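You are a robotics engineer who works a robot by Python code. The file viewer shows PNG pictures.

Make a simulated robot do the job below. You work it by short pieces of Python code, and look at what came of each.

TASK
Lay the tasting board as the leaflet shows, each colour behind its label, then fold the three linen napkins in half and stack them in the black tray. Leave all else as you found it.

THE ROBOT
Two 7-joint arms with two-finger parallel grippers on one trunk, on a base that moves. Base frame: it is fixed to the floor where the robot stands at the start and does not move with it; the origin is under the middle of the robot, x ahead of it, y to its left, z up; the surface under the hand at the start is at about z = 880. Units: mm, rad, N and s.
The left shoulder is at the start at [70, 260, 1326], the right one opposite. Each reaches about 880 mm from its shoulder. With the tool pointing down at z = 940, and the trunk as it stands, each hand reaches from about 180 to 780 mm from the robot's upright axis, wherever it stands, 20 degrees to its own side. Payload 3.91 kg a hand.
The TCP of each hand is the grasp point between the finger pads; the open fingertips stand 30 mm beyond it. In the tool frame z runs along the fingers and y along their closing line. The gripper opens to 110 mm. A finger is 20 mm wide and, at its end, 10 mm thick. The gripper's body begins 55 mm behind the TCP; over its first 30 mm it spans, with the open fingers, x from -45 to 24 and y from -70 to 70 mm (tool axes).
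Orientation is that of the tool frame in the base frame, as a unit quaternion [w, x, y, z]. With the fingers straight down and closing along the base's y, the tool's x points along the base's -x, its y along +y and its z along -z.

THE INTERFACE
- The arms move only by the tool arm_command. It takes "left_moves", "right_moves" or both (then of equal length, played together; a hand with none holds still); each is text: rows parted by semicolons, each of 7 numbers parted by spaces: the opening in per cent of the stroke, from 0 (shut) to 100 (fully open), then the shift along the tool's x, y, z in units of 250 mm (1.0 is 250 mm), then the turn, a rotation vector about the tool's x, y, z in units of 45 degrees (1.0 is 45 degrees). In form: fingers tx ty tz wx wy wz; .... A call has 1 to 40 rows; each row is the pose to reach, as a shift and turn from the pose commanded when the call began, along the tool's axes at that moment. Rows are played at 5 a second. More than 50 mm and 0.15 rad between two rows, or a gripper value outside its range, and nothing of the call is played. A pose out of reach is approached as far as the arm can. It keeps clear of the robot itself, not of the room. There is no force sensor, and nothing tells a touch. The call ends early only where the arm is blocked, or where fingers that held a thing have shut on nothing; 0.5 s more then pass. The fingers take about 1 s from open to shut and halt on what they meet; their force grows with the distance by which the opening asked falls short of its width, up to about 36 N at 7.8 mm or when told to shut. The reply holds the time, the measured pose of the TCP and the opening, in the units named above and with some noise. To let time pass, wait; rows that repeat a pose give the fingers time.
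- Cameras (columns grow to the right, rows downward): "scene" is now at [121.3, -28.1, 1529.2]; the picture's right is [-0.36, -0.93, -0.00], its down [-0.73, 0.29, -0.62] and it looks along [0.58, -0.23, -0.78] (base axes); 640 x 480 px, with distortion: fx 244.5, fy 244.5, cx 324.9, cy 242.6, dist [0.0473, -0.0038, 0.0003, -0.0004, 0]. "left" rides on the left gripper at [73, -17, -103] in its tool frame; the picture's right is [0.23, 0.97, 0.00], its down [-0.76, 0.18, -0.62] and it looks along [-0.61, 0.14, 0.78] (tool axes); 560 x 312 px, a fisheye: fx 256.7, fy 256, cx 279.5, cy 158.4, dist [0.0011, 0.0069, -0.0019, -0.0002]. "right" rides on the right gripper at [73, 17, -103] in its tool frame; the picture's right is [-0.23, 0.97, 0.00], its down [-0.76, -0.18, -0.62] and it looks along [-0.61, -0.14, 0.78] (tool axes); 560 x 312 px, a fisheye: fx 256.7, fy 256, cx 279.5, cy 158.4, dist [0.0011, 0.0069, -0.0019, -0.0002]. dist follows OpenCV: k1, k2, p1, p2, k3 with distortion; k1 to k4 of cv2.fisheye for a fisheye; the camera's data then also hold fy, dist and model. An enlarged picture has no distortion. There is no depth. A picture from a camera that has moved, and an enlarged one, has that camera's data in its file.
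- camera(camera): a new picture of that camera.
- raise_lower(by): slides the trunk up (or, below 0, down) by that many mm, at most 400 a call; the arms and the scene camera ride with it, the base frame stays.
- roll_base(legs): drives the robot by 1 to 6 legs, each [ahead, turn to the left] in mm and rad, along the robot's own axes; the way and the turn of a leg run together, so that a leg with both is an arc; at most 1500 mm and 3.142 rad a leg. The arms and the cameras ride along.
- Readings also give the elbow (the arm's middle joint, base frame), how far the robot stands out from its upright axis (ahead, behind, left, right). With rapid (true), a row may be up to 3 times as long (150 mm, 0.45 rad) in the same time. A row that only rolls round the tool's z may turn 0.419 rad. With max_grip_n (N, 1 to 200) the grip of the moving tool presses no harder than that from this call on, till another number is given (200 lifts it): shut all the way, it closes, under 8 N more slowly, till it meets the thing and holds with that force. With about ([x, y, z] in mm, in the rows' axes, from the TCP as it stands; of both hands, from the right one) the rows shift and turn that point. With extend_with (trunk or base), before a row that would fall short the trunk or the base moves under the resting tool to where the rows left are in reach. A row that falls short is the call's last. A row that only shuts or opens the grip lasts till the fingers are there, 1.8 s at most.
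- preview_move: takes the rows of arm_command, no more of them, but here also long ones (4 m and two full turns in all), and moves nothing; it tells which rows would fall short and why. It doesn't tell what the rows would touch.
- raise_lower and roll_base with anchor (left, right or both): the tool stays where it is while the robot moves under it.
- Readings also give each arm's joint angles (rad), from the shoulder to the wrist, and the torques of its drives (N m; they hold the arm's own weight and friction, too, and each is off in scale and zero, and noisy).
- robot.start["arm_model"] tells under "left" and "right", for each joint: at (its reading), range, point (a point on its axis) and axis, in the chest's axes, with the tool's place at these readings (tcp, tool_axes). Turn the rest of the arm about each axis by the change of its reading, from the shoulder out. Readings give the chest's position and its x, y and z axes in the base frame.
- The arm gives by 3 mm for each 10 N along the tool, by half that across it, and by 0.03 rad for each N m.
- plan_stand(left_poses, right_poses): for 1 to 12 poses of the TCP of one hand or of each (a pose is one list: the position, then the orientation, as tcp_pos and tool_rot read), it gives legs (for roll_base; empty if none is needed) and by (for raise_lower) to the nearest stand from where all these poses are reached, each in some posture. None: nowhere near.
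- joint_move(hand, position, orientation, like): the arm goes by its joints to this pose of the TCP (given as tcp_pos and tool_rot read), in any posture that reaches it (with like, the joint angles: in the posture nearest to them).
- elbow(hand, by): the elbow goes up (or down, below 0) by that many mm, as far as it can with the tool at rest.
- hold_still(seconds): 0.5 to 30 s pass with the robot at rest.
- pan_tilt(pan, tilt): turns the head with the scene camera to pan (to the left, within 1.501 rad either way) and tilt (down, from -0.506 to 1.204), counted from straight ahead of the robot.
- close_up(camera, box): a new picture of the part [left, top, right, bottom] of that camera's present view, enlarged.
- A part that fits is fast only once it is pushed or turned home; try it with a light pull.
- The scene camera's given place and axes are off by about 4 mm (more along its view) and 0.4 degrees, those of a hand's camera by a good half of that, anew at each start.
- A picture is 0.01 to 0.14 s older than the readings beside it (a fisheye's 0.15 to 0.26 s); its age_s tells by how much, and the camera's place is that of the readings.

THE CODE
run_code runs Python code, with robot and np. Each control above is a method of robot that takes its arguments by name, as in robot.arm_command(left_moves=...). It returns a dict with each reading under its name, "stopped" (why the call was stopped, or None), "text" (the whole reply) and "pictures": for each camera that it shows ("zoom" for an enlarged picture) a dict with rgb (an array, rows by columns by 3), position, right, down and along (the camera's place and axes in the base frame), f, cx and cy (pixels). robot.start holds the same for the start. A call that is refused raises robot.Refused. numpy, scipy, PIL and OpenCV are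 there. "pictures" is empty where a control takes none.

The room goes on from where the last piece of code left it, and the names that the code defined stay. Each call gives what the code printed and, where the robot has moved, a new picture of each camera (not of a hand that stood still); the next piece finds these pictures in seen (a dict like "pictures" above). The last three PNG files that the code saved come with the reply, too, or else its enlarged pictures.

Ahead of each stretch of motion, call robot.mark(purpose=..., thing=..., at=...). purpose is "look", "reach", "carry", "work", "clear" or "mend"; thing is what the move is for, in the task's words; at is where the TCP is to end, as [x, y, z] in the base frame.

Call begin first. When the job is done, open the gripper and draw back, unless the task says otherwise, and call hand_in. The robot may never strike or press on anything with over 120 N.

Request:
begin()

```text
The code runs in /workdir/runs/start0.
time: 0.0
left_tcp_pos: [647.8, 32.5, 1046.9]
left_tool_rot: [-0.004, 0.002, 1.0, 0.003]
left_width: 110.0
left_joint angles: [0.929, -0.304, -0.229, 1.042, 0.014, -2.012, 0.363]
left_joint torques: [23.11, -6.41, 1.67, 6.05, -0.01, -0.29, 0.38]
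left_elbow: [376.0, 140.0, 1135.0]
right_tcp_pos: [450.7, -313.7, 1028.6]
right_tool_rot: [-0.001, 0.0, 1.0, 0.0]
right_width: 110.0
right_joint angles: [1.703, 0.819, -1.895, 2.063, -1.328, -0.026, 2.798]
right_joint torques: [17.99, -1.91, 7.61, 0.51, 0.04, 0.05, -0.2]
right_elbow: [349.0, -516.0, 1353.0]
trunk travel left (down, up): [-836.0, 104.0]
robot x, y, heading: [-1.5, -0.1, 0.002]
stands out: [700.0, 280.0, 330.0, 590.0]
chest position: [0.3, -0.3, 1325.8]
chest axes: [[1.0, 0.0, -0.0002], [0.0, 1.0, 0.0002], [0.0002, -0.0002, 1.0]]
head pan, tilt: [-0.374, 0.902]
at 0 s; pictures: scene, right, left
```

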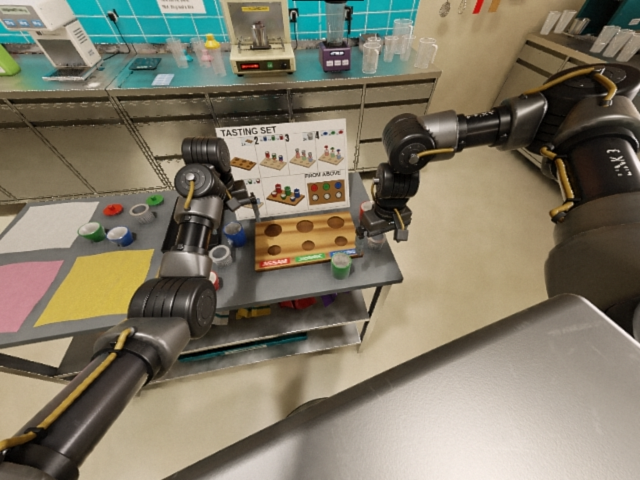

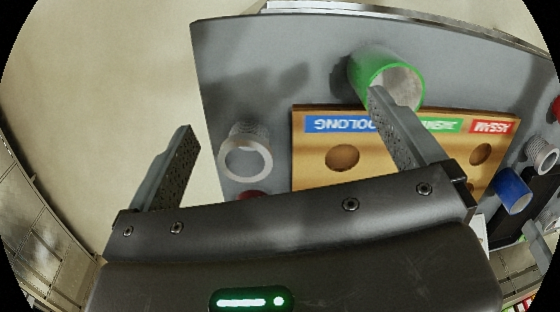

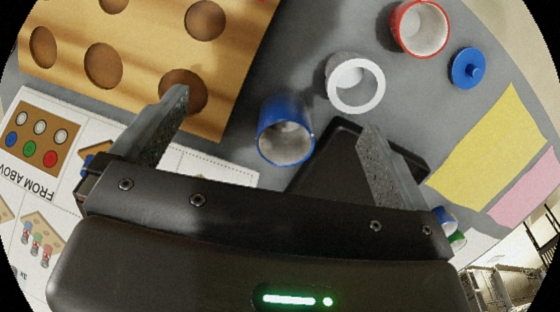

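```python
from PIL import Image
import json
print(robot.start.keys())
for k,v in robot.start.items():
    if k not in('pictures',): print(k, v)
def zoom(cam, box, name=None):
    r=robot.close_up(camera=cam, box=box)
    p=r['pictures']['zoom']
    if name: Image.fromarray(p['rgb']).save(name)
    return p
z1=zoom('scene',[205,110,365,230],'z1.png')
z2=zoom('scene',[240,190,400,310],'z2.png')
z3=zoom('scene',[0,170,260,365],'z3.png')
print({k:v for k,v in z1.items() if k!='rgb'}, z1['rgb'].shape)
```

```text
dict_keys(['stopped', 'text', 'time', 'left_tcp_pos', 'left_tool_rot', 'left_width', 'left_joint angles', 'left_joint torques', 'left_elbow', 'right_tcp_pos', 'right_tool_rot', 'right_width', 'right_joint angles', 'right_joint torques', 'right_elbow', 'trunk travel left (down, up)', 'robot x, y, heading', 'stands out', 'chest position', 'chest axes', 'head pan, tilt', 'pictures', 'arm_model'])
stopped None
text time: 0.0
left_tcp_pos: [647.8, 32.5, 1046.9]
left_tool_rot: [-0.004, 0.002, 1.0, 0.003]
left_width: 110.0
left_joint angles: [0.929, -0.304, -0.229, 1.042, 0.014, -2.012, 0.363]
left_joint torques: [23.11, -6.41, 1.67, 6.05, -0.01, -0.29, 0.38]
left_elbow: [376.0, 140.0, 1135.0]
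right_tcp_pos: [450.7, -313.7, 1028.6]
right_tool_rot: [-0.001, 0.0, 1.0, 0.0]
right_width: 110.0
right_joint angles: [1.703, 0.819, -1.895, 2.063, -1.328, -0.026, 2.798]
right_joint torques: [17.99, -1.91, 7.61, 0.51, 0.04, 0.05, -0.2]
right_elbow: [349.0, -516.0, 1353.0]
trunk travel left (down, up): [-836.0, 104.0]
robot x, y, heading: [-1.5, -0.1, 0.002]
stands out: [700.0, 280.0, 330.0, 590.0]
chest position: [0.3, -0.3, 1325.8]
chest axes: [[1.0, 0.0, -0.0002], [0.0, 1.0, 0.0002], [0.0002, -0.0002, 1.0]]
head pan, tilt: [-0.374, 0.902]
time 0.0
left_tcp_pos [647.8, 32.5, 1046.9]
left_tool_rot [-0.004, 0.002, 1.0, 0.003]
left_width 110.0
left_joint angles [0.929, -0.304, -0.229, 1.042, 0.014, -2.012, 0.363]
left_joint torques [23.11, -6.41, 1.67, 6.05, -0.01, -0.29, 0.38]
left_elbow [376.0, 140.0, 1135.0]
right_tcp_pos [450.7, -313.7, 1028.6]
right_tool_rot [-0.001, 0.0, 1.0, 0.0]
right_width 110.0
right_joint angles [1.703, 0.819, -1.895, 2.063, -1.328, -0.026, 2.798]
right_joint torques [17.99, -1.91, 7.61, 0.51, 0.04, 0.05, -0.2]
right_elbow [349.0, -516.0, 1353.0]
trunk travel left (down, up) [-836.0, 104.0]
robot x, y, heading [-1.5, -0.1, 0.002]
stands out [700.0, 280.0, 330.0, 590.0]
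chest position [0.3, -0.3, 1325.8]
chest axes [[1.0, 0.0, -0.0002], [0.0, 1.0, 0.0002], [0.0002, -0.0002, 1.0]]
head pan, tilt [-0.374, 0.902]
arm_model {'left': {'at': [0.92869, -0.30386, -0.22899, 1.04196, 0.01309, -2.01254, 0.36355], 'range': [[-1.15192, 2.96706], [-0.40143, 2.56563], [-2.56563, 2.56563], [0.03491, 2.51327], [-1.46608, 1.46608], [-2.00713, 2.00713], [-3.00197, 3.00197]], 'point': [[69.7, 188.1, 0.0], [69.7, 260.4, 0.0], [156.5, 226.4, -64.8], [375.3, 140.4, -190.7], [582.9, 57.4, -121.2], [648.6, 32.2, -88.6], [648.2, 32.4, -143.6]], 'axis': [[0.0, -1.0, 0.0002], [0.5987, 0.0002, 0.801], [-0.7643, 0.2994, 0.5712], [-0.3693, -0.9293, -0.0071], [-0.3931, 0.1493, 0.9073], [-0.3582, -0.9336, -0.0016], [0.0066, -0.0042, 1.0]], 'slides': [False, False, False, False, False, False, False], 'tcp': [647.3, 33.0, -278.6], 'tool_axes': [[-1.0, 0.0027, 0.0066], [0.0028, 1.0, 0.0042], [-0.0066, 0.0042, -1.0]]}, 'right': {'at': [1.70327, 0.81804, -1.8956, 2.06333, -1.3282, -0.02635, 2.79811], 'range': [[-1.15192, 2.96706], [-0.40143, 2.56563], [-2.56563, 2.56563], [0.03491, 2.51327], [-1.46608, 1.46608], [-2.00713, 2.00713], [-3.00197, 3.00197]], 'point': [[69.7, -187.5, 0.1], [69.7, -259.9, 0.1], [146.7, -342.7, 10.4], [348.7, -515.9, 27.4], [452.4, -313.8, -29.3], [450.4, -313.1, -106.8], [450.4, -313.2, -161.8]], 'axis': [[0.0, -1.0, 0.0002], [0.1322, -0.0002, -0.9912], [0.6777, -0.7297, 0.0906], [0.1055, 0.2184, 0.9702], [0.9413, -0.3366, -0.0266], [0.3367, 0.9416, -0.0009], [-0.0005, -0.0007, -1.0]], 'slides': [False, False, False, False, False, False, False], 'tcp': [450.3, -313.3, -296.8], 'tool_axes': [[-1.0, -0.0001, 0.0005], [-0.0001, 1.0, -0.0007], [-0.0005, -0.0007, -1.0]]}}
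{'position': array([ 121.3,  -28.1, 1529.2]), 'right': array([-3.641e-01, -9.314e-01, -1.000e-04]), 'down': array([-0.7306,  0.2857, -0.6202]), 'along': array([ 0.5777, -0.2257, -0.7844]), 'f': 986.9, 'cx': 478.2, 'cy': 529.0, 'age_s': 0.046} (480, 640, 3)
at 0 s; pictures: z1.png, z2.png, z3.png
```

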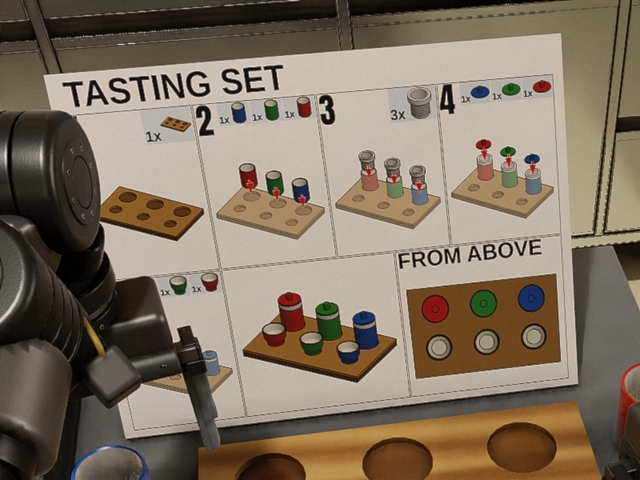

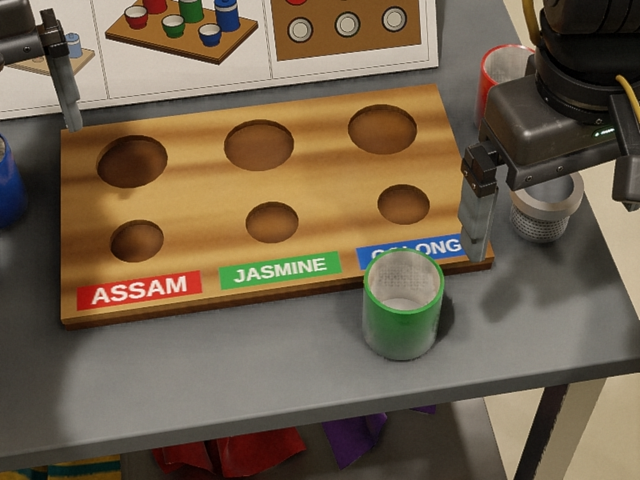

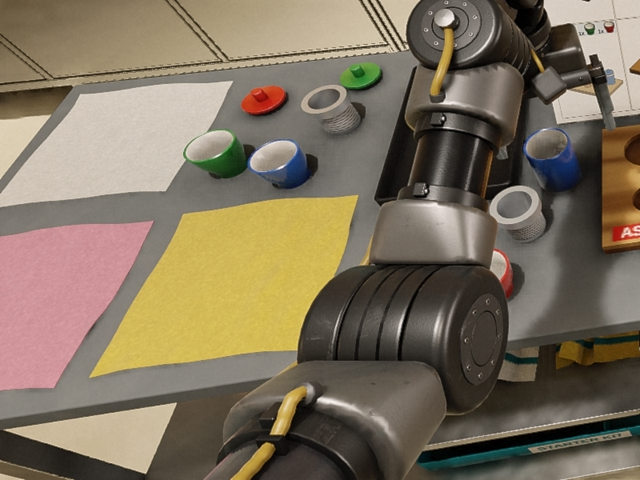

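```python
z1=zoom('scene',[255,122,355,172],'z1.png')
z2=zoom('scene',[230,165,350,225],'z2.png')
z3=zoom('left',[0,70,200,290],'z3.png')
print(robot.start['pictures'].keys())
for k,v in robot.start['pictures'].items(): print(k,{a:b for a,b in v.items() if a!='rgb'})
```

```text
dict_keys(['scene', 'right', 'left'])
scene {'position': array([ 121.3,  -28.1, 1529.2]), 'right': array([-3.641e-01, -9.314e-01, -1.000e-04]), 'down': array([-0.7306,  0.2857, -0.6202]), 'along': array([ 0.5777, -0.2257, -0.7844]), 'f': 244.5, 'cx': 324.9, 'cy': 242.6, 'fy': 244.5, 'dist': array([ 0.0473, -0.0038,  0.0003, -0.0004,  0.    ]), 'model': 'radial', 'age_s': 0.046}
right {'position': array([ 377.9, -296.6, 1131.6]), 'right': array([ 0.2276,  0.9738, -0.0019]), 'down': array([ 0.763 , -0.1771,  0.6217]), 'along': array([ 0.6051, -0.143 , -0.7833]), 'f': 256.7, 'cx': 279.5, 'cy': 158.4, 'fy': 256.0, 'dist': array([ 0.0011,  0.0069, -0.0019, -0.0002]), 'model': 'fisheye', 'age_s': 0.197}
left {'position': array([ 576.4,   15.3, 1150.3]), 'right': array([-0.224 ,  0.9746,  0.0051]), 'down': array([0.7675, 0.1731, 0.6173]), 'along': array([ 0.6008,  0.1422, -0.7866]), 'f': 256.7, 'cx': 279.5, 'cy': 158.4, 'fy': 256.0, 'dist': array([ 0.0011,  0.0069, -0.0019, -0.0002]), 'model': 'fisheye', 'age_s': 0.236}
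at 0 s; pictures: z1.png, z2.png, z3.png
```

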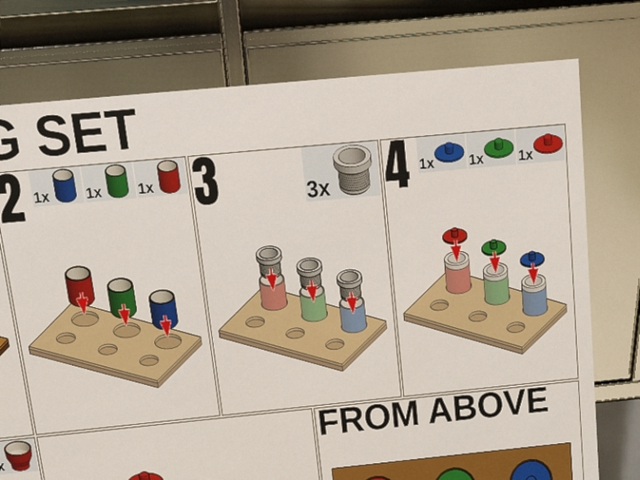

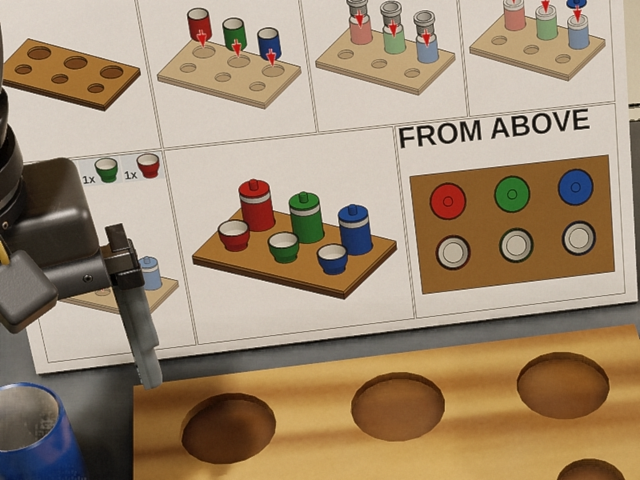

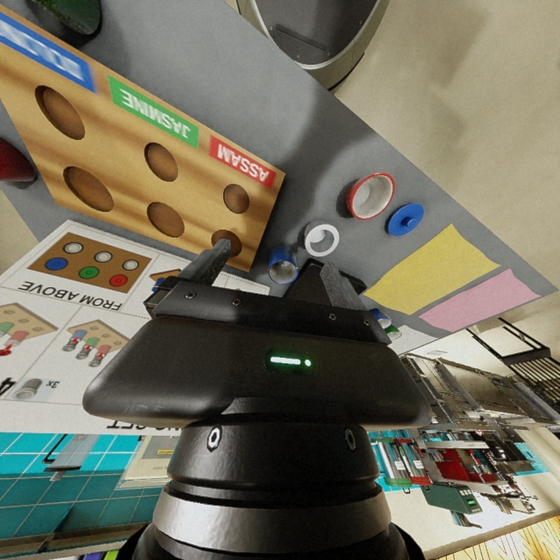

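```python
import cv2
from scipy.spatial.transform import Rotation as Rot
print({k:v for k,v in z3.items() if k!='rgb'})
def camR(p): return np.stack([p['right'],p['down'],p['along']],1)
def ray(p,u,v):
    uv=np.array([[[u,v]]],float)
    K=np.array([[p['f'],0,p['cx']],[0,p.get('fy',p['f']),p['cy']],[0,0,1]])
    m=p.get('model')
    if m=='fisheye':
        xd=(u-p['cx'])/p['f']; yd=(v-p['cy'])/p['fy']; td=np.hypot(xd,yd); k=p['dist']; t=td
        for _ in range(20): t=td/(1+k[0]*t**2+k[1]*t**4+k[2]*t**6+k[3]*t**8)
        d=np.array([np.sin(t)*xd/max(td,1e-9),np.sin(t)*yd/max(td,1e-9),np.cos(t)])
    elif m=='radial':
        n=cv2.undistortPointsIter(uv,K,np.array(p['dist']),None,None,(3,50,1e-9))[0,0]; d=np.array([n[0],n[1],1])
    else: d=np.array([(u-p['cx'])/p['f'],(v-p['cy'])/p['f'],1])
    d=camR(p)@d
    return np.array(p['position'],float),d/np.linalg.norm(d)
def hit(p,u,v,z):
    o,d=ray(p,u,v); return o+d*(z-o[2])/d[2]
def proj(p,P):
    P=np.atleast_2d(np.array(P,float)); c=(P-p['position'])@camR(p)
    m=p.get('model'); fy=p.get('fy',p['f'])
    if m=='fisheye':
        r=np.hypot(c[:,0],c[:,1]); t=np.arctan2(r,c[:,2]); k=p['dist']
        td=t*(1+k[0]*t**2+k[1]*t**4+k[2]*t**6+k[3]*t**8); x=c[:,0]/np.maximum(r,1e-9)*td; y=c[:,1]/np.maximum(r,1e-9)*td
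    else:
        zc=np.where(c[:,2]>1e-6,c[:,2],1e-6)
        x=c[:,0]/zc; y=c[:,1]/zc
        if m=='radial':
            k1,k2,p1,p2,k3=p['dist']; r2=x*x+y*y; s=1+k1*r2+k2*r2**2+k3*r2**3
            s=np.where(r2>5,1e3,s)
            x,y=x*s+2*p1*x*y+p2*(r2+2*x*x), y*s+p1*(r2+2*y*y)+2*p2*x*y
    return np.stack([x*p['f']+p['cx'],y*fy+p['cy']],1)
def tri(*obs):
    A=np.zeros((3,3)); b=np.zeros(3); rs=[]
    for p,u,v in obs:
        o,d=ray(p,u,v); M=np.eye(3)-np.outer(d,d); A+=M; b+=M@o; rs.append((o,d))
    X=np.linalg.solve(A,b)
    return X,[round(float(np.linalg.norm(np.cross(X-o,d))),1) for o,d in rs]
def ortho(ps,z,x0,x1,y0,y1,s=1.0,grid=50,name=None):
    # up = +x, left = +y
    if isinstance(ps,dict): ps=[ps]
    H=int((x1-x0)*s); W=int((y1-y0)*s)
    X,Y=np.meshgrid(x1-np.arange(H)/s,y1-np.arange(W)/s,indexing='ij')
    P=np.stack([X.ravel(),Y.ravel(),np.full(X.size,z)],1)
    out=np.zeros((H,W,3),np.uint8)
    for p in ps:
        uv=proj(p,P).reshape(H,W,2).astype(np.float32)
        im=cv2.remap(p['rgb'],uv[...,0],uv[...,1],cv2.INTER_CUBIC)
        h,w=p['rgb'].shape[:2]
        ok=(uv[...,0]>=1)&(uv[...,0]<w-2)&(uv[...,1]>=1)&(uv[...,1]<h-2)
        out[ok]=im[ok]
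    raw=out.copy()
    if grid:
        ov=out.copy()
        for x in np.arange(np.ceil(x0/grid)*grid,x1,grid):
            r=int(round((x1-x)*s)); cv2.line(ov,(0,r),(W,r),(255,255,255),1)
        for y in np.arange(np.ceil(y0/grid)*grid,y1,grid):
            c=int(round((y1-y)*s)); cv2.line(ov,(c,0),(c,H),(255,255,255),1)
        out=cv2.addWeighted(out,.75,ov,.25,0)
        for x in np.arange(np.ceil(x0/grid)*grid,x1,grid):
            cv2.putText(out,str(int(x)),(2,int((x1-x)*s)-2),0,.35,(0,255,255),1)
        for y in np.arange(np.ceil(y0/grid)*grid,y1,grid):
            cv2.putText(out,str(int(y)),(int((y1-y)*s)+1,10),0,.35,(0,255,255),1)
    if name: Image.fromarray(out).save(name)
    return raw
S0=robot.start['pictures']
tiles=[zoom('scene',[x,y,x+160,y+120]) for x in (0,140,280) for y in (150,250)]
ortho([S0['scene']]+tiles,880,250,1000,-450,950,s=0.9,name='o1.png');
ortho(S0['left'],880,350,900,-350,500,s=1.2,name='o2.png');
ortho(S0['right'],880,250,800,-550,200,s=1.2,name='o3.png');
```

```text
{'position': array([ 576.4,   15.3, 1150.3]), 'right': array([-0.224 ,  0.9746,  0.0051]), 'down': array([0.7675, 0.1731, 0.6173]), 'along': array([ 0.6008,  0.1422, -0.7866]), 'f': 130.6, 'cx': 279.8, 'cy': 279.8, 'age_s': 0.236}
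at 0 s; pictures: o1.png, o2.png, o3.png
```

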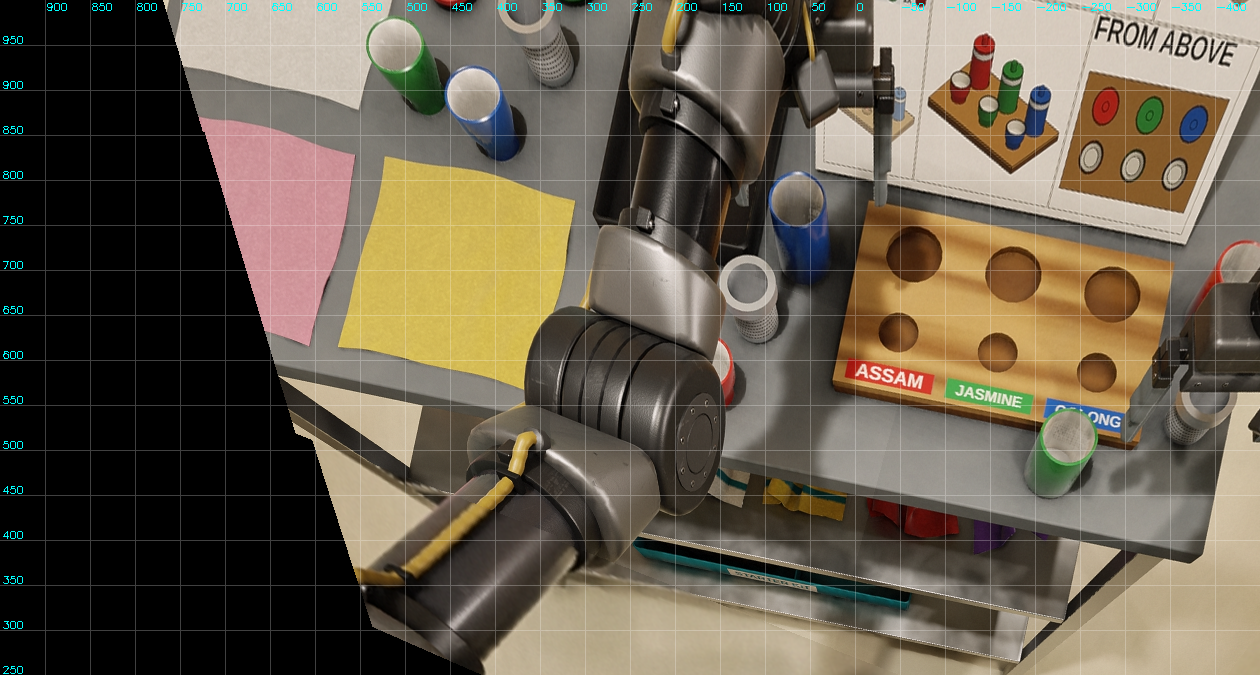

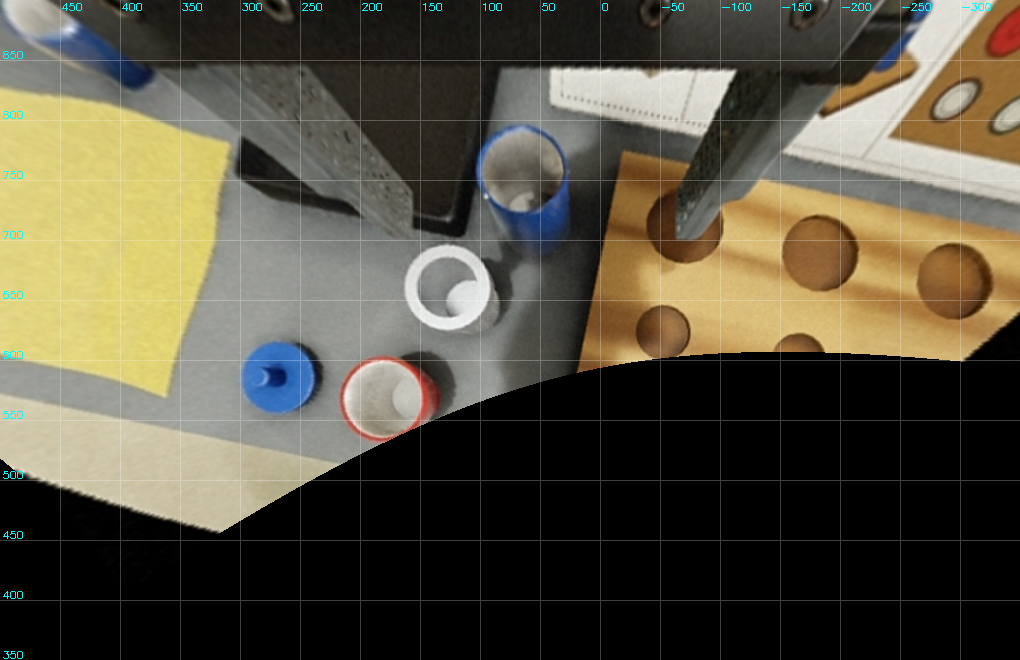

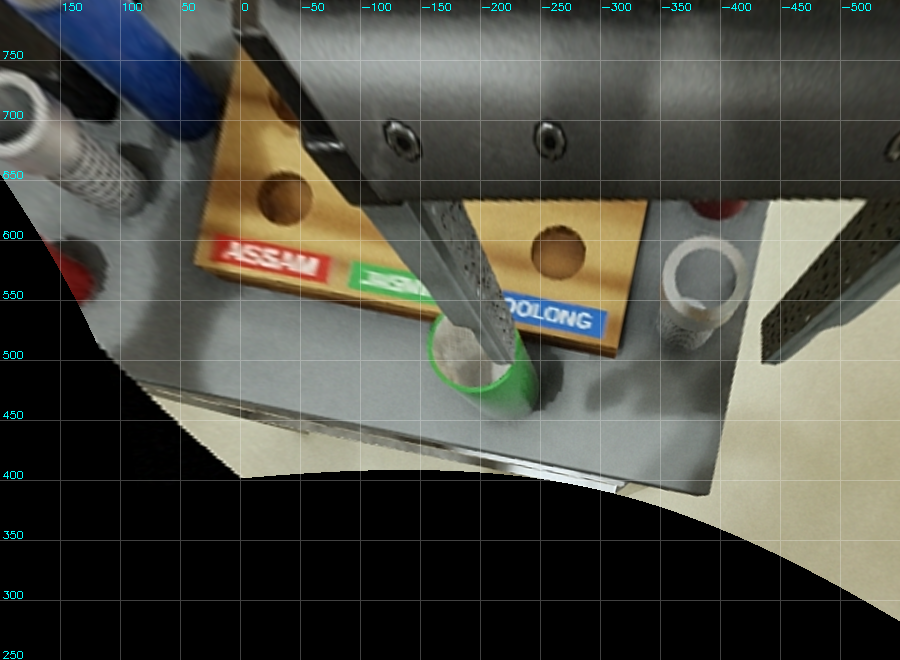

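```python
Lw=z3
Rw=zoom('right',[0,0,560,312],'z1.png')
print({k:v for k,v in Rw.items() if k!='rgb'})
a=zoom('left',[240,30,420,190],'z2.png'); print({k:v for k,v in a.items() if k!='rgb'})
b=zoom('right',[190,30,440,210],'z3.png'); print({k:v for k,v in b.items() if k!='rgb'})
La,Ra=a,b
```

```text
{'position': array([ 377.9, -296.6, 1131.6]), 'right': array([ 0.2276,  0.9738, -0.0019]), 'down': array([ 0.763 , -0.1771,  0.6217]), 'along': array([ 0.6051, -0.143 , -0.7833]), 'f': 130.6, 'cx': 279.8, 'cy': 279.8, 'age_s': 0.197}
{'position': array([ 576.4,   15.3, 1150.3]), 'right': array([-0.224 ,  0.9746,  0.0051]), 'down': array([0.7675, 0.1731, 0.6173]), 'along': array([ 0.6008,  0.1422, -0.7866]), 'f': 664.1, 'cx': 112.3, 'cy': 439.1, 'age_s': 0.236}
{'position': array([ 377.9, -296.6, 1131.6]), 'right': array([ 0.2276,  0.9738, -0.0019]), 'down': array([ 0.763 , -0.1771,  0.6217]), 'along': array([ 0.6051, -0.143 , -0.7833]), 'f': 466.4, 'cx': 185.9, 'cy': 374.8, 'age_s': 0.197}
at 0 s; pictures: z1.png, z2.png, z3.png
```

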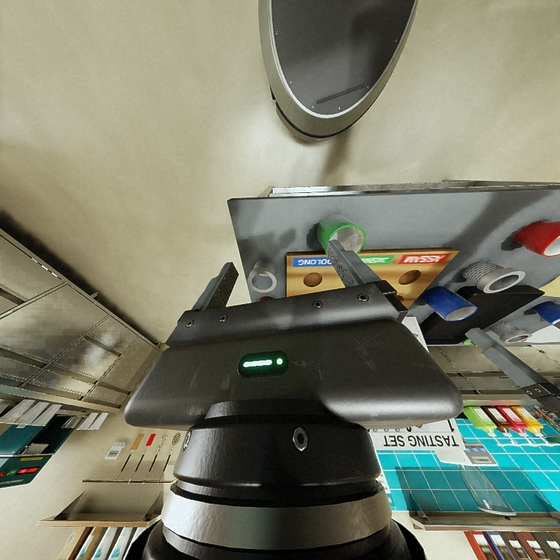

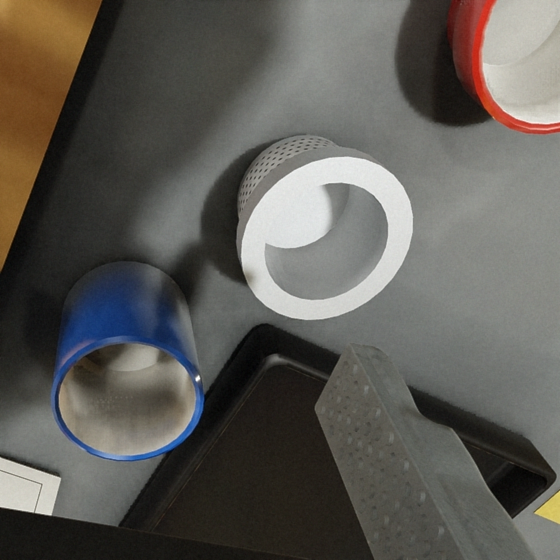

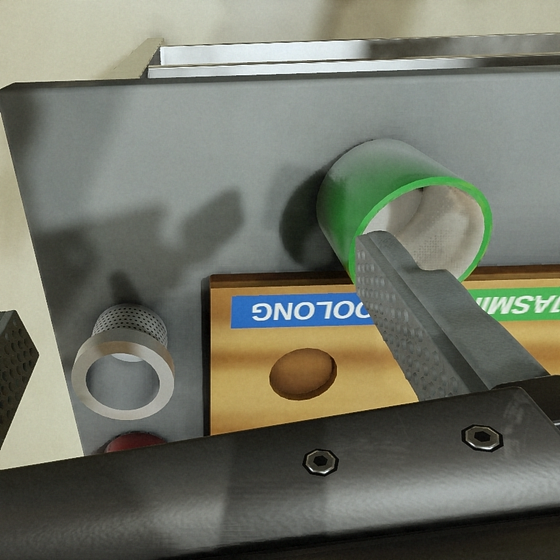

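```python
Sa=zoom('scene',[70,180,176,260],'z1.png')
Sb=zoom('scene',[300,195,406,285],'z2.png')
Sc=zoom('scene',[180,205,286,295],'z3.png')
```

```text
at 0 s; pictures: z1.png, z2.png, z3.png
```

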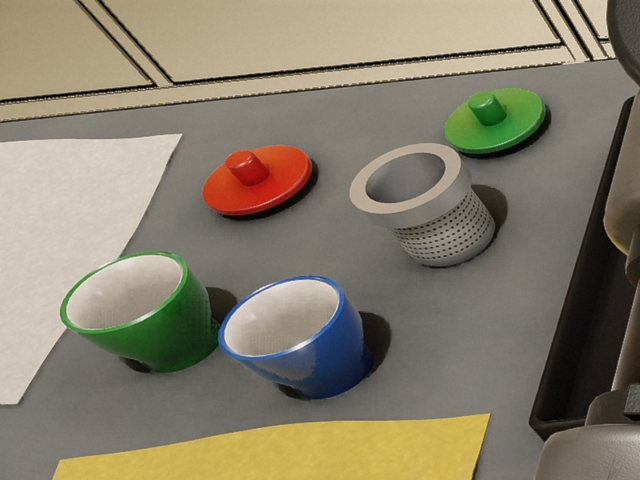

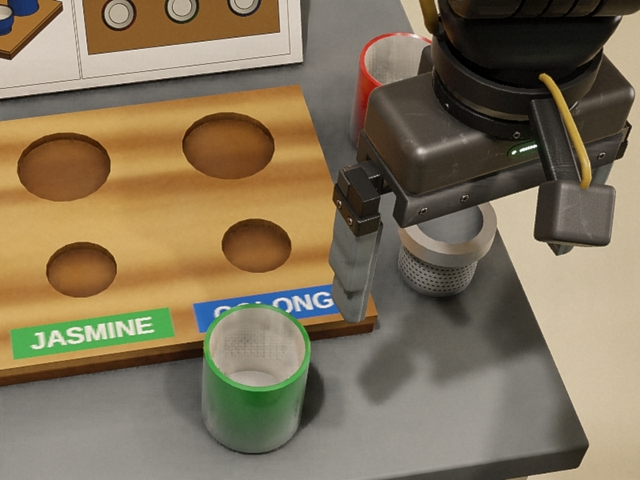

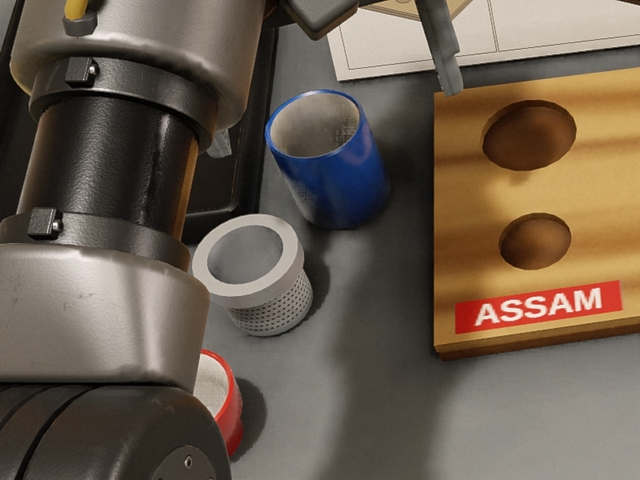

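```python
from scipy.optimize import least_squares
from scipy.ndimage import map_coordinates, gaussian_filter
def circ(c,r,n=72,a0=0,a1=2*np.pi):
    a=np.linspace(a0,a1,n,endpoint=False); return np.stack([c[0]+r*np.cos(a),c[1]+r*np.sin(a),np.full(n,c[2])],1)
def edgepts(p,c,r,w=5,n=90,minq=0.35):
    im=gaussian_filter(p['rgb'].astype(float),(0.8,0.8,0))
    uv=proj(p,circ(c,r,n)); t=np.roll(uv,-1,0)-np.roll(uv,1,0); t/=np.linalg.norm(t,axis=1)[:,None]; nn=np.stack([t[:,1],-t[:,0]],1)
    s=np.arange(-w,w+.01,.25); h,wd=im.shape[:2]; out=[];q=[]
    for u,m in zip(uv,nn):
        pts=u+s[:,None]*m
        if pts.min()<1 or pts[:,0].max()>wd-2 or pts[:,1].max()>h-2: continue
        pr=np.stack([map_coordinates(im[...,k],[pts[:,1],pts[:,0]],order=1) for k in range(3)],1)
        g=np.linalg.norm(np.gradient(pr,axis=0),axis=1); g=gaussian_filter(g,1.5); i=np.argmax(g*(1-0.3*(s/w)**2))
        if 0<i<len(s)-1: out.append(pts[i]); q.append(g[i])
    out=np.array(out);q=np.array(q)
    return out[q>minq*np.median(q)]
def fitpts(obs,c,r,fixz=False,fixr=False):
    rays=[np.array([ray(p,*u)[1] for u in pts]) for p,pts in obs]
    def res(x):
        z=c[2] if fixz else x[2]; rr=r if fixr else x[3]; o=[]
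        for (p,_),D in zip(obs,rays):
            H=p['position']+D*((z-p['position'][2])/D[:,2])[:,None]
            o.append(np.hypot(H[:,0]-x[0],H[:,1]-x[1])-rr)
        return np.concatenate(o+[[1e-4*(x[2]-c[2]),1e-4*(x[3]-r)]])
    s=least_squares(res,[*c,r],loss='cauchy',f_scale=0.4); x=s.x
    return np.array([x[0],x[1],c[2] if fixz else x[2]]),(r if fixr else x[3]),float(np.median(abs(s.fun)))
def fitcirc(ps,c,r,ws=(8,4,2.5),**k):
    if isinstance(ps,dict): ps=[ps]
    for w in ws:
        obs=[(p,edgepts(p,c,r,w)) for p in ps]
        c,r,e=fitpts(obs,c,r,**k)
    return c,r,e
def draw(p,items,name,crop=None,sc=1):
    im=p['rgb'].copy()
    if sc!=1: im=cv2.resize(im,None,fx=sc,fy=sc,interpolation=cv2.INTER_CUBIC)
    for it in items:
        P=circ(it[0],it[1],48) if isinstance(it,tuple) else np.array(it)
        for u in (proj(p,P)+.5)*sc-.5:
            if np.all(np.abs(u)<1e4): cv2.circle(im,(int(round(u[0])),int(round(u[1]))),1,(255,0,255),-1)
    if crop: im=im[int(crop[1]*sc):int(crop[3]*sc),int(crop[0]*sc):int(crop[2]*sc)]
    if name: Image.fromarray(im).save(name)
    return im
np.set_printoptions(precision=1,suppress=True)
def fitm(obs,z=950,r=28,**k):
    c=np.mean([hit(obs[0][0],*u,z) for u in obs[0][1]],0)
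    return fitpts([(p,np.array(u,float)) for p,u in obs],c,r,**k)
# blue mug rim
bm=fitm([(Sc,[(265,135),(313,90),(362,113),(310,159),(285,100),(345,147)]),(La,[(51,395),(125,337),(205,400),(130,461),(75,350),(185,440)])]); print('blue mug',bm)
i1=fitm([(Sc,[(192,265),(255,214),(299,245),(240,296),(210,232),(285,275)]),(La,[(242,255),(345,156),(413,215),(305,319),(275,187),(385,282)])]); print('inf1',i1)
gm=fitm([(Sb,[(204,348),(257,303),(311,347),(257,394)]),(Ra,[(356,235),(430,176),(493,217),(475,268),(385,192)])]); print('green mug',gm)
i2=fitm([(Sb,[(399,228),(450,255),(497,222),(420,248),(485,242)]),(Ra,[(76,380),(125,340),(175,378),(125,419)])]); print('inf2',i2)
sb=fitm([(Sb,[(222,246),(256,219),(292,245),(257,272)]),(Ra,[(269,378),(305,347),(338,370),(300,400)])],z=890); print('small blue recess',sb)
print('table corner',tri((Sb,588,448),(Ra,1,90)))
print('board corner',tri((Sb,377,314),(Ra,210,279)))
print('yellow corner',tri((Sa,490,413),(S0['left'],425,183)))
for nm,ps,f in (('bm',[Sc,La],bm),('i1',[Sc,La],i1),('gm',[Sb,Ra],gm),('i2',[Sb,Ra],i2),('sb',[Sb,Ra],sb)):
    print(nm,fitcirc(ps,f[0],f[1],ws=(3,2)))
```

```text
blue mug (array([718.5,  55.5, 939.9]), np.float64(29.28460379838365), 0.19542065802746222)
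inf1 (array([647.3, 109.7, 923.6]), np.float64(29.279911663927066), 0.18786801039576773)
green mug (array([ 476.6, -217.4,  942.4]), np.float64(29.1313056914842), 0.12825156672823113)
inf2 (array([ 530.3, -364.3,  930. ]), np.float64(30.47815980041574), 0.0911877130614478)
small blue recess (array([ 579.3, -265. ,  890.8]), np.float64(22.25918607259894), 0.2602585026512241)
table corner (array([ 389.3, -393.6,  863.1]), [0.2, 0.2])
board corner (array([ 502.3, -311.2,  889.2]), [1.8, 1.8])
yellow corner (array([782.6, 314.1, 875.8]), [0.9, 0.9])
bm (array([720.7,  56.4, 936.3]), np.float64(29.232962726918498), 0.2004134065132117)
i1 (array([647.4, 109.8, 924.2]), np.float64(29.401073341100723), 0.17150856606821208)
gm (array([ 477.5, -217.4,  941.8]), np.float64(28.913739394006228), 0.16329422973399943)
i2 (array([ 528.8, -363. ,  933.1]), np.float64(30.49027355384128), 0.516808199814097)
sb (array([ 579.7, -264.7,  889.4]), np.float64(21.816635852674665), 0.10548624018951003)
at 0 s; pictures: none, as the robot has not moved
```

```python
def one(p,pts,z): 
    c,r,e=fitm([(p,pts)],z=z,fixz=True); return c,round(float(r),1),round(e,2)
print('green cup',one(Sa,[(61,317),(155,251),(188,270),(105,335),(100,268),(160,312)],922))
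print('blue cup',one(Sa,[(219,338),(310,276),(343,298),(262,360),(255,293),(315,338)],922))
print('red lid',one(Sa,[(203,192),(280,145),(311,163),(238,211),(240,157),(285,194)],884))
print('green lid',one(Sa,[(444,133),(512,88),(545,107),(478,150),(475,100),(520,136)],884))
print('inf3',one(Sa,[(350,195),(428,143),(461,162),(385,214),(385,155),(432,196)],926))
print('red mug',one(Sb,[(360,62),(368,44),(400,33),(431,41),(378,83)],940))
for nm,p,c in (('red rec',Sc,(529,135)),('red small',Sc,(535,241)),('green rec',Sb,(63,166)),('blue rec',Sb,(228,146)),('green small',Sb,(81,269))):
    print(nm,fitcirc(p,hit(p,*c,889),22 if 'small' in nm else 30.5,ws=(4,2.5),fixz=True))
Lb=zoom('left',[370,0,510,110],'z1.png')
Sd=zoom('scene',[290,110,370,220],'z2.png')
print('edge',hit(Sb,588,448,874),hit(S0['scene'],0,347,874),hit(S0['scene'],200,311.5,874))
AM=robot.start['arm_model']
def fk(hand,q):
    m=AM[hand]; R=np.eye(3); t=np.zeros(3); pts=[]; ax=[]
    for i in range(7):
        p=np.array(m['point'][i]); a=np.array(m['axis'][i]); a=a/np.linalg.norm(a)
        pts.append(R@p+t); ax.append(R@a)
        Ri=Rot.from_rotvec(a*(q[i]-m['at'][i])).as_matrix()
        t=R@(p-Ri@p)+t; R=R@Ri
    return R@np.array(m['tcp'])+t, R@np.array(m['tool_axes']).T, np.array(pts), np.array(ax)
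for h in AM: print(h,fk(h,np.zeros(7))[2],fk(h,np.zeros(7))[0])
```

```text
green cup (array([895.4, 476. , 922. ]), 30.1, 0.1)
blue cup (array([844.6, 395.1, 922. ]), 29.5, 0.1)
red lid (array([1022.4,  446.4,  884. ]), 27.7, 0.13)
green lid (array([1025.6,  312.5,  884. ]), 28.5, 0.11)
inf3 (array([931.7, 337.5, 926. ]), 29.0, 0.05)
red mug (array([ 648.4, -397.3,  940. ]), 27.7, 0.11)
red rec (array([709.5, -64.8, 889. ]), np.float64(30.73727478939232), 0.05236778607627457)
red small (array([623.9, -47.6, 889. ]), np.float64(21.838643479555717), 0.059603112786762225)
green rec (array([ 687.5, -173.4,  889. ]), np.float64(30.752615654925847), 0.08851725617148709)
blue rec (array([ 665.5, -281.9,  889. ]), np.float64(30.73151406224291), 0.03809714927165153)
green small (array([ 601.9, -156.3,  889. ]), np.float64(21.85957211883204), 0.052833943899667446)
edge [ 385.  -387.4  874. ] [590.4 634.9 874. ] [503.7 192.4 874. ]
left [[  69.7  188.1    0. ]
 [  69.7  260.4   -0. ]
 [  69.8  260.4 -113.5]
 [ 100.8  260.3 -378.4]
 [  69.9  260.3 -610.5]
 [  69.9  260.3 -688. ]
 [  69.9  260.2 -743. ]] [  69.9  260.2 -878.1]
right [[  69.7 -187.5    0.1]
 [  69.7 -259.9    0.1]
 [  69.7 -259.8 -113.4]
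 [ 100.7 -259.8 -378.2]
 [  69.7 -259.9 -610.3]
 [  69.7 -260.  -687.8]
 [  69.7 -259.9 -742.8]] [  69.7 -260.  -877.8]
at 0 s; pictures: z1.png, z2.png
```

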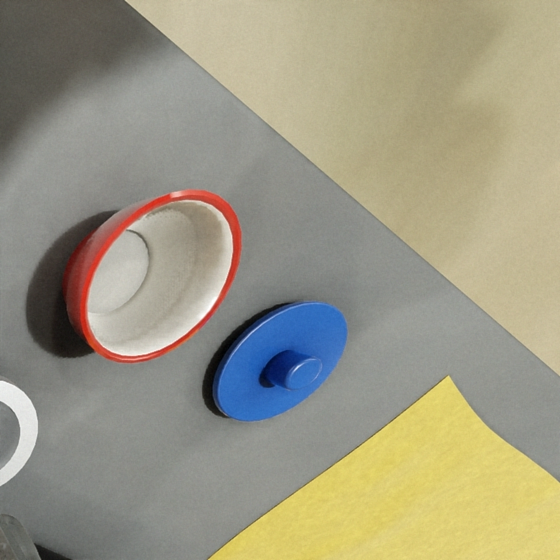

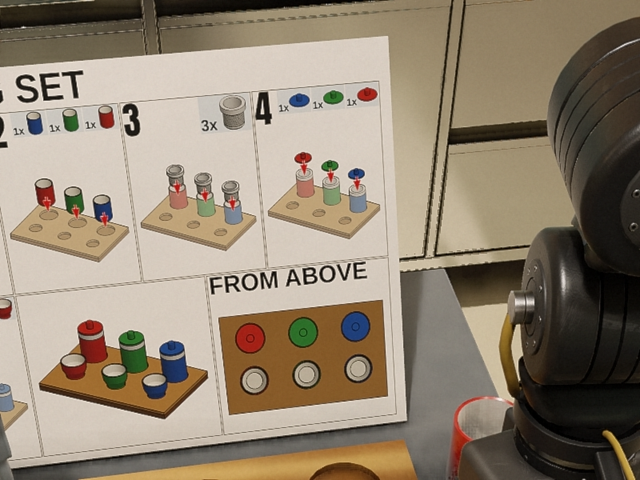

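```python
TH=-0.199
U=np.array([np.cos(TH),np.sin(TH),0]); V=np.array([-np.sin(TH),np.cos(TH),0]); O=np.array([385,-387.4,0])
def uv(P): P=np.array(P,float); P=np.r_[P,0][:3]; return np.array([(P-O)@U,(P-O)@V,P[2]])
def xy(u,v,z=0): return O+U*u+V*v+np.array([0,0,z])
br=hit(Sd,407,421,875); print('leaflet BR',uv(br))
o,d=ray(Sd,387,37); t=(br-o)@V/(d@V); print('leaflet TR',uv(o+d*t))
print('leaflet BL',uv(hit(Sc,337,81,875)),'table far corner',uv(hit(Sd,443,269,874)))
W0=dict(rm=(646,-396,940),gm=(477,-217,940),bm=(719,56,940),i1=(647,110,926),i2=(531,-365,926),i3=(932,337,926),
 rl=(1022,446,884),gl=(1026,312,884),rc=one(Lb,[(80,310),(175,190),(241,240),(125,362),(115,225),(205,310)],922)[0],bl=one(Lb,[(213,385),(305,302),(348,335),(250,421),(245,330),(315,390)],884)[0],
 gc=(895,476,922),bc=(845,395,922),R=(709.5,-64.8,889),G=(687.5,-173.4,889),B=(665.5,-281.9,889),r=(623.9,-47.6,889),g=(601.9,-156.3,889),b=(579.9,-265,889))
for k,v in W0.items(): print(k,np.array(v),uv(v))
print('robot',uv((0,0,0)))
def Rdown(yaw,tilt=0):
    # yaw: direction the hand camera looks (base frame); tilt: fingers lean that way
    return Rot.from_euler('z',yaw).as_matrix()@Rot.from_euler('y',-tilt).as_matrix()@np.diag([-1.,1,-1])
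def ik(hand,p,R,q0,marg=0.03,wq=0.02,qpref=None):
    rg=np.array(AM[hand]['range']); lo=rg[:,0]+marg; hi=rg[:,1]-marg
    q0=np.clip(q0,lo+1e-4,hi-1e-4); qp=q0 if qpref is None else qpref
    def f(q):
        t,Rr,_,_=fk(hand,q)
        return np.r_[(t-p),200*Rot.from_matrix(Rr@R.T).as_rotvec(),wq*(q-qp)]
    s=least_squares(f,q0,bounds=(lo,hi)); return s.x,np.linalg.norm(s.fun[:6])
best=[]
def sh(ax,hd,s): return np.array(ax)+Rot.from_euler('z',hd).as_matrix()[:2,:2]@np.array([70,260*s])
for hd in (0,-.15,-.25,-.35,-.45):
  for va in (340,370,400,430):
    L=sh((-315,va),hd,1); Rr=sh((-315,va),hd,-1)
    print(hd,va,'L',{k:int(np.linalg.norm(uv(W0[k])[:2]-L)) for k in ('B','b','G','i3','gl','rl','gc','bl','rc')},'R',{k:int(np.linalg.norm(uv(W0[k])[:2]-Rr)) for k in ('rm','R','G','B')})
```

```text
leaflet BR [337.1  86.2 875. ]
leaflet TR [ 490.5   86.2 1134.6]
leaflet BL [338.6 509.4 875. ] table far corner [545.   -0.9 874. ]
rm [ 646 -396  940] [257.5  43.2 940. ]
gm [ 477 -217  940] [ 56.5 185.2 940. ]
bm [719  56 940] [239.8 500.7 940. ]
i1 [647 110 926] [158.5 539.4 926. ]
i2 [ 531 -365  926] [138.7  50.8 926. ]
i3 [932 337 926] [393.  818.2 926. ]
rl [1022  446  884] [459.7 942.9 884. ]
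gl [1026  312  884] [490.1 812.3 884. ]
rc [568.2 153.5 922. ] [ 72.7 566.4 922. ]
bl [585.1 264.7 884. ] [ 67.3 678.8 884. ]
gc [895 476 922] [329.3 947.2 922. ]
bc [845 395 922] [296.2 857.9 922. ]
R [709.5 -64.8 889. ] [254.3 380.4 889. ]
G [ 687.5 -173.4  889. ] [254.2 269.6 889. ]
B [ 665.5 -281.9  889. ] [254.1 158.9 889. ]
r [623.9 -47.6 889. ] [167.  380.3 889. ]
g [ 601.9 -156.3  889. ] [166.9 269.4 889. ]
b [ 579.9 -265.   889. ] [166.9 158.5 889. ]
robot [-454.   303.6    0. ]
0 340 L {'B': 666, 'b': 603, 'G': 598, 'i3': 674, 'gl': 765, 'rl': 783, 'gc': 671, 'bl': 322, 'rc': 319} R {'rm': 503, 'R': 582, 'G': 534, 'B': 505}
0 370 L {'B': 686, 'b': 626, 'G': 615, 'i3': 665, 'gl': 757, 'rl': 771, 'gc': 656, 'bl': 316, 'rc': 324} R {'rm': 506, 'R': 567, 'G': 524, 'B': 501}
0 400 L {'B': 707, 'b': 648, 'G': 633, 'i3': 657, 'gl': 750, 'rl': 759, 'gc': 642, 'bl': 312, 'rc': 331} R {'rm': 511, 'R': 554, 'G': 515, 'B': 499}
0 430 L {'B': 728, 'b': 672, 'G': 652, 'i3': 650, 'gl': 745, 'rl': 748, 'gc': 629, 'bl': 312, 'rc': 340} R {'rm': 518, 'R': 541, 'G': 509, 'B': 499}
-0.15 340 L {'B': 628, 'b': 568, 'G': 559, 'i3': 643, 'gl': 732, 'rl': 755, 'gc': 646, 'bl': 289, 'rc': 280} R {'rm': 542, 'R': 620, 'G': 573, 'B': 545}
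-0.15 370 L {'B': 649, 'b': 591, 'G': 577, 'i3': 632, 'gl': 723, 'rl': 742, 'gc': 629, 'bl': 281, 'rc': 284} R {'rm': 545, 'R': 606, 'G': 564, 'B': 541}
-0.15 400 L {'B': 671, 'b': 614, 'G': 595, 'i3': 623, 'gl': 716, 'rl': 729, 'gc': 614, 'bl': 276, 'rc': 290} R {'rm': 549, 'R': 593, 'G': 556, 'B': 539}
-0.15 430 L {'B': 693, 'b': 638, 'G': 615, 'i3': 616, 'gl': 710, 'rl': 717, 'gc': 600, 'bl': 274, 'rc': 300} R {'rm': 555, 'R': 581, 'G': 549, 'B': 538}
-0.25 340 L {'B': 603, 'b': 543, 'G': 532, 'i3': 625, 'gl': 713, 'rl': 740, 'gc': 633, 'bl': 270, 'rc': 255} R {'rm': 569, 'R': 644, 'G': 599, 'B': 572}
-0.25 370 L {'B': 624, 'b': 566, 'G': 550, 'i3': 614, 'gl': 704, 'rl': 726, 'gc': 616, 'bl': 260, 'rc': 258} R {'rm': 571, 'R': 631, 'G': 590, 'B': 568}
-0.25 400 L {'B': 645, 'b': 590, 'G': 569, 'i3': 604, 'gl': 696, 'rl': 712, 'gc': 599, 'bl': 253, 'rc': 264} R {'rm': 575, 'R': 618, 'G': 582, 'B': 566}
-0.25 430 L {'B': 668, 'b': 615, 'G': 589, 'i3': 595, 'gl': 688, 'rl': 700, 'gc': 584, 'bl': 250, 'rc': 273} R {'rm': 581, 'R': 606, 'G': 576, 'B': 565}
-0.35 340 L {'B': 576, 'b': 517, 'G': 506, 'i3': 610, 'gl': 697, 'rl': 728, 'gc': 623, 'bl': 256, 'rc': 232} R {'rm': 596, 'R': 668, 'G': 624, 'B': 598}
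-0.35 370 L {'B': 598, 'b': 541, 'G': 523, 'i3': 598, 'gl': 687, 'rl': 713, 'gc': 605, 'bl': 244, 'rc': 234} R {'rm': 598, 'R': 654, 'G': 615, 'B': 595}
-0.35 400 L {'B': 620, 'b': 565, 'G': 542, 'i3': 587, 'gl': 677, 'rl': 698, 'gc': 588, 'bl': 234, 'rc': 238} R {'rm': 602, 'R': 642, 'G': 608, 'B': 593}
-0.35 430 L {'B': 642, 'b': 590, 'G': 562, 'i3': 578, 'gl': 670, 'rl': 685, 'gc': 572, 'bl': 229, 'rc': 247} R {'rm': 607, 'R': 631, 'G': 602, 'B': 592}
-0.45 340 L {'B': 550, 'b': 491, 'G': 479, 'i3': 598, 'gl': 683, 'rl': 719, 'gc': 618, 'bl': 246, 'rc': 212} R {'rm': 623, 'R': 690, 'G': 649, 'B': 624}
-0.45 370 L {'B': 571, 'b': 515, 'G': 496, 'i3': 585, 'gl': 672, 'rl': 703, 'gc': 598, 'bl': 231, 'rc': 211} R {'rm': 625, 'R': 677, 'G': 640, 'B': 621}
-0.45 400 L {'B': 593, 'b': 540, 'G': 515, 'i3': 573, 'gl': 662, 'rl': 687, 'gc': 580, 'bl': 219, 'rc': 214} R {'rm': 629, 'R': 666, 'G': 633, 'B': 619}
-0.45 430 L {'B': 616, 'b': 565, 'G': 535, 'i3': 562, 'gl': 653, 'rl': 673, 'gc': 563, 'bl': 211, 'rc': 222} R {'rm': 634, 'R': 655, 'G': 627, 'B': 619}
at 0 s; pictures: none, as the robot has not moved
```

```python
Lc=zoom('left',[80,0,260,125])
Rb=zoom('right',[400,90,540,230])
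tgt=xy(-315,400); print(tgt)
dx,dy=tgt[0]+1.5,tgt[1]+0.1; a=np.arctan2(dy,dx)
robot.mark(purpose='reach',thing='tasting board parts',at=[730,-230,1047])
r=robot.roll_base(legs=[[0,a-0.002],[float(np.hypot(dx,dy)),0],[0,TH-0.33-a]])
print(r['text'])
robot.mark(purpose='look',thing='tasting board parts',at=list(r['left_tcp_pos']))
r=robot.pan_tilt(pan=0.35,tilt=0.85)
print(r['text'])
```

```text
[155.3  67.    0. ]
time: 5.2
left_tcp_pos: [727.9, -240.0, 1046.7]
left_tool_rot: [-0.003, 0.271, 0.962, 0.003]
left_width: 110.0
left_joint angles: [0.929, -0.304, -0.23, 1.044, 0.014, -2.014, 0.363]
left_joint torques: [22.86, -6.54, 1.73, 6.27, -0.03, -0.29, 0.35]
left_elbow: [551.0, -7.0, 1135.0]
right_tcp_pos: [379.8, -433.8, 1028.9]
right_tool_rot: [-0.001, 0.27, 0.963, 0.0]
right_width: 110.0
right_joint angles: [1.702, 0.819, -1.894, 2.063, -1.33, -0.026, 2.798]
right_joint torques: [18.0, -2.14, 7.49, 0.32, -0.04, 0.05, -0.14]
right_elbow: [187.0, -554.0, 1353.0]
trunk travel left (down, up): [-836.0, 104.0]
robot x, y, heading: [159.8, 67.4, -0.546]
stands out: [700.0, 280.0, 330.0, 590.0]
chest position: [158.1, 68.4, 1325.8]
chest axes: [[0.8543, -0.5197, -0.0004], [0.5197, 0.8543, -0.0005], [0.0006, 0.0003, 1.0]]
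head pan, tilt: [-0.372, 0.902]
time: 6.7
left_tcp_pos: [727.5, -240.4, 1046.9]
left_tool_rot: [-0.003, 0.271, 0.963, 0.003]
left_width: 110.0
left_joint angles: [0.929, -0.304, -0.23, 1.044, 0.014, -2.014, 0.363]
left_joint torques: [23.23, -6.47, 1.58, 6.15, 0.0, -0.27, 0.4]
left_elbow: [551.0, -7.0, 1135.0]
right_tcp_pos: [379.5, -434.3, 1028.7]
right_tool_rot: [-0.001, 0.27, 0.963, 0.0]
right_width: 110.0
right_joint angles: [1.702, 0.819, -1.894, 2.063, -1.33, -0.026, 2.798]
right_joint torques: [18.04, -1.77, 7.66, 0.57, 0.05, 0.04, -0.19]
right_elbow: [187.0, -554.0, 1353.0]
trunk travel left (down, up): [-836.0, 104.0]
robot x, y, heading: [159.8, 67.4, -0.546]
stands out: [700.0, 280.0, 330.0, 590.0]
chest position: [157.4, 67.7, 1325.8]
chest axes: [[0.8547, -0.5192, -0.0002], [0.5192, 0.8547, 0.0002], [0.0001, -0.0003, 1.0]]
head pan, tilt: [0.349, 0.852]
at 7 s; pictures: scene, right, left, 022_zoom.png, 023_zoom.png
```

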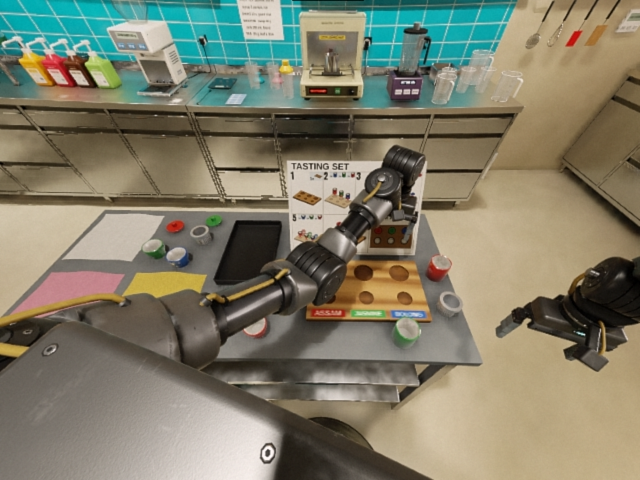

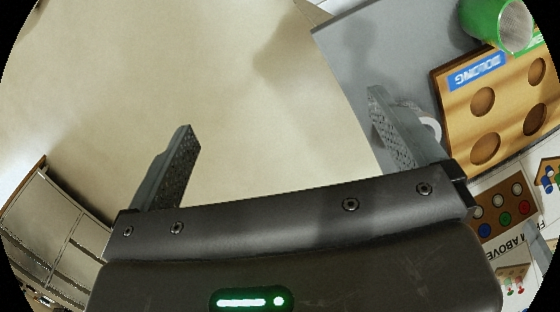

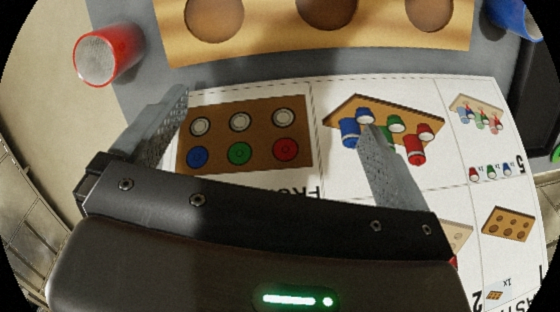

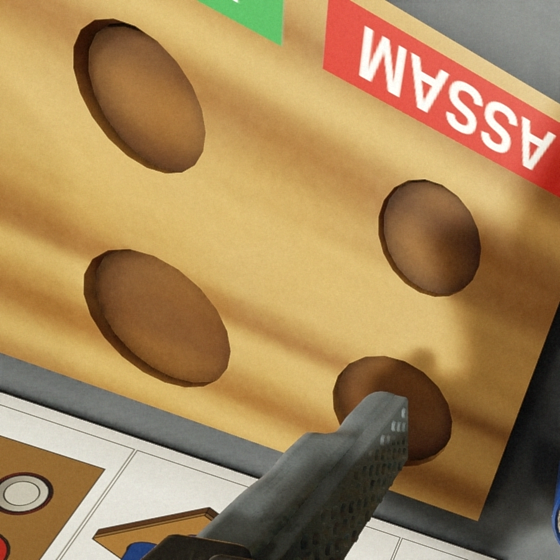

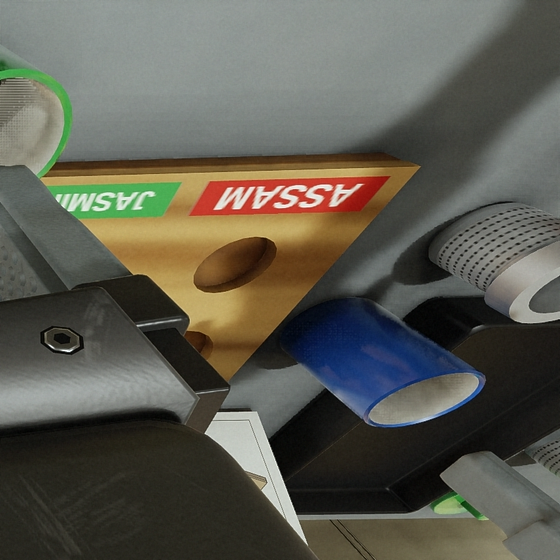

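```python
cur={'scene':seen['scene'],'left':seen['left'],'right':seen['right']}
def zat(cam,P,half,view=None):
    # enlarged picture round the base-frame point P
    v=view or cur[cam]; u=proj(v,P)[0]; h,w=v['rgb'].shape[:2]
    hx=half*(4/3 if cam=='scene' else 1)
    x0=float(np.clip(u[0]-hx,0,w-2*hx)); y0=float(np.clip(u[1]-half,0,h-2*half))
    p=zoom(cam,[int(x0),int(y0),int(x0+2*hx),int(y0+2*half)]); p['cam']=cam; return p
def sheet(ims,name,cols=2,w=640):
    ims=[cv2.resize(i,(w,int(i.shape[0]*w/i.shape[1])),interpolation=cv2.INTER_AREA) if i.shape[1]>w else i for i in ims]
    H=max(i.shape[0] for i in ims); W=max(i.shape[1] for i in ims); rows=(len(ims)+cols-1)//cols
    out=np.zeros((rows*H,min(cols,len(ims))*W,3),np.uint8)
    for k,i in enumerate(ims): out[(k//cols)*H:(k//cols)*H+i.shape[0],(k%cols)*W:(k%cols)*W+i.shape[1]]=i
    Image.fromarray(out).save(name)
T1=zoom('scene',[345,250,465,350]); T2=zoom('scene',[135,200,235,275]); T3=zoom('scene',[280,190,360,250]); T4=zoom('scene',[200,210,300,345])
L1=zoom('left',[60,0,260,110]); L2=zoom('left',[280,0,470,90]); R1=zoom('right',[420,0,560,180])
sheet([T1['rgb'],T2['rgb'],T3['rgb'],T4['rgb']],'z1.png')
sheet([L1['rgb'],L2['rgb'],R1['rgb']],'z2.png',cols=3)
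```

```text
at 7 s; pictures: z1.png, z2.png
```

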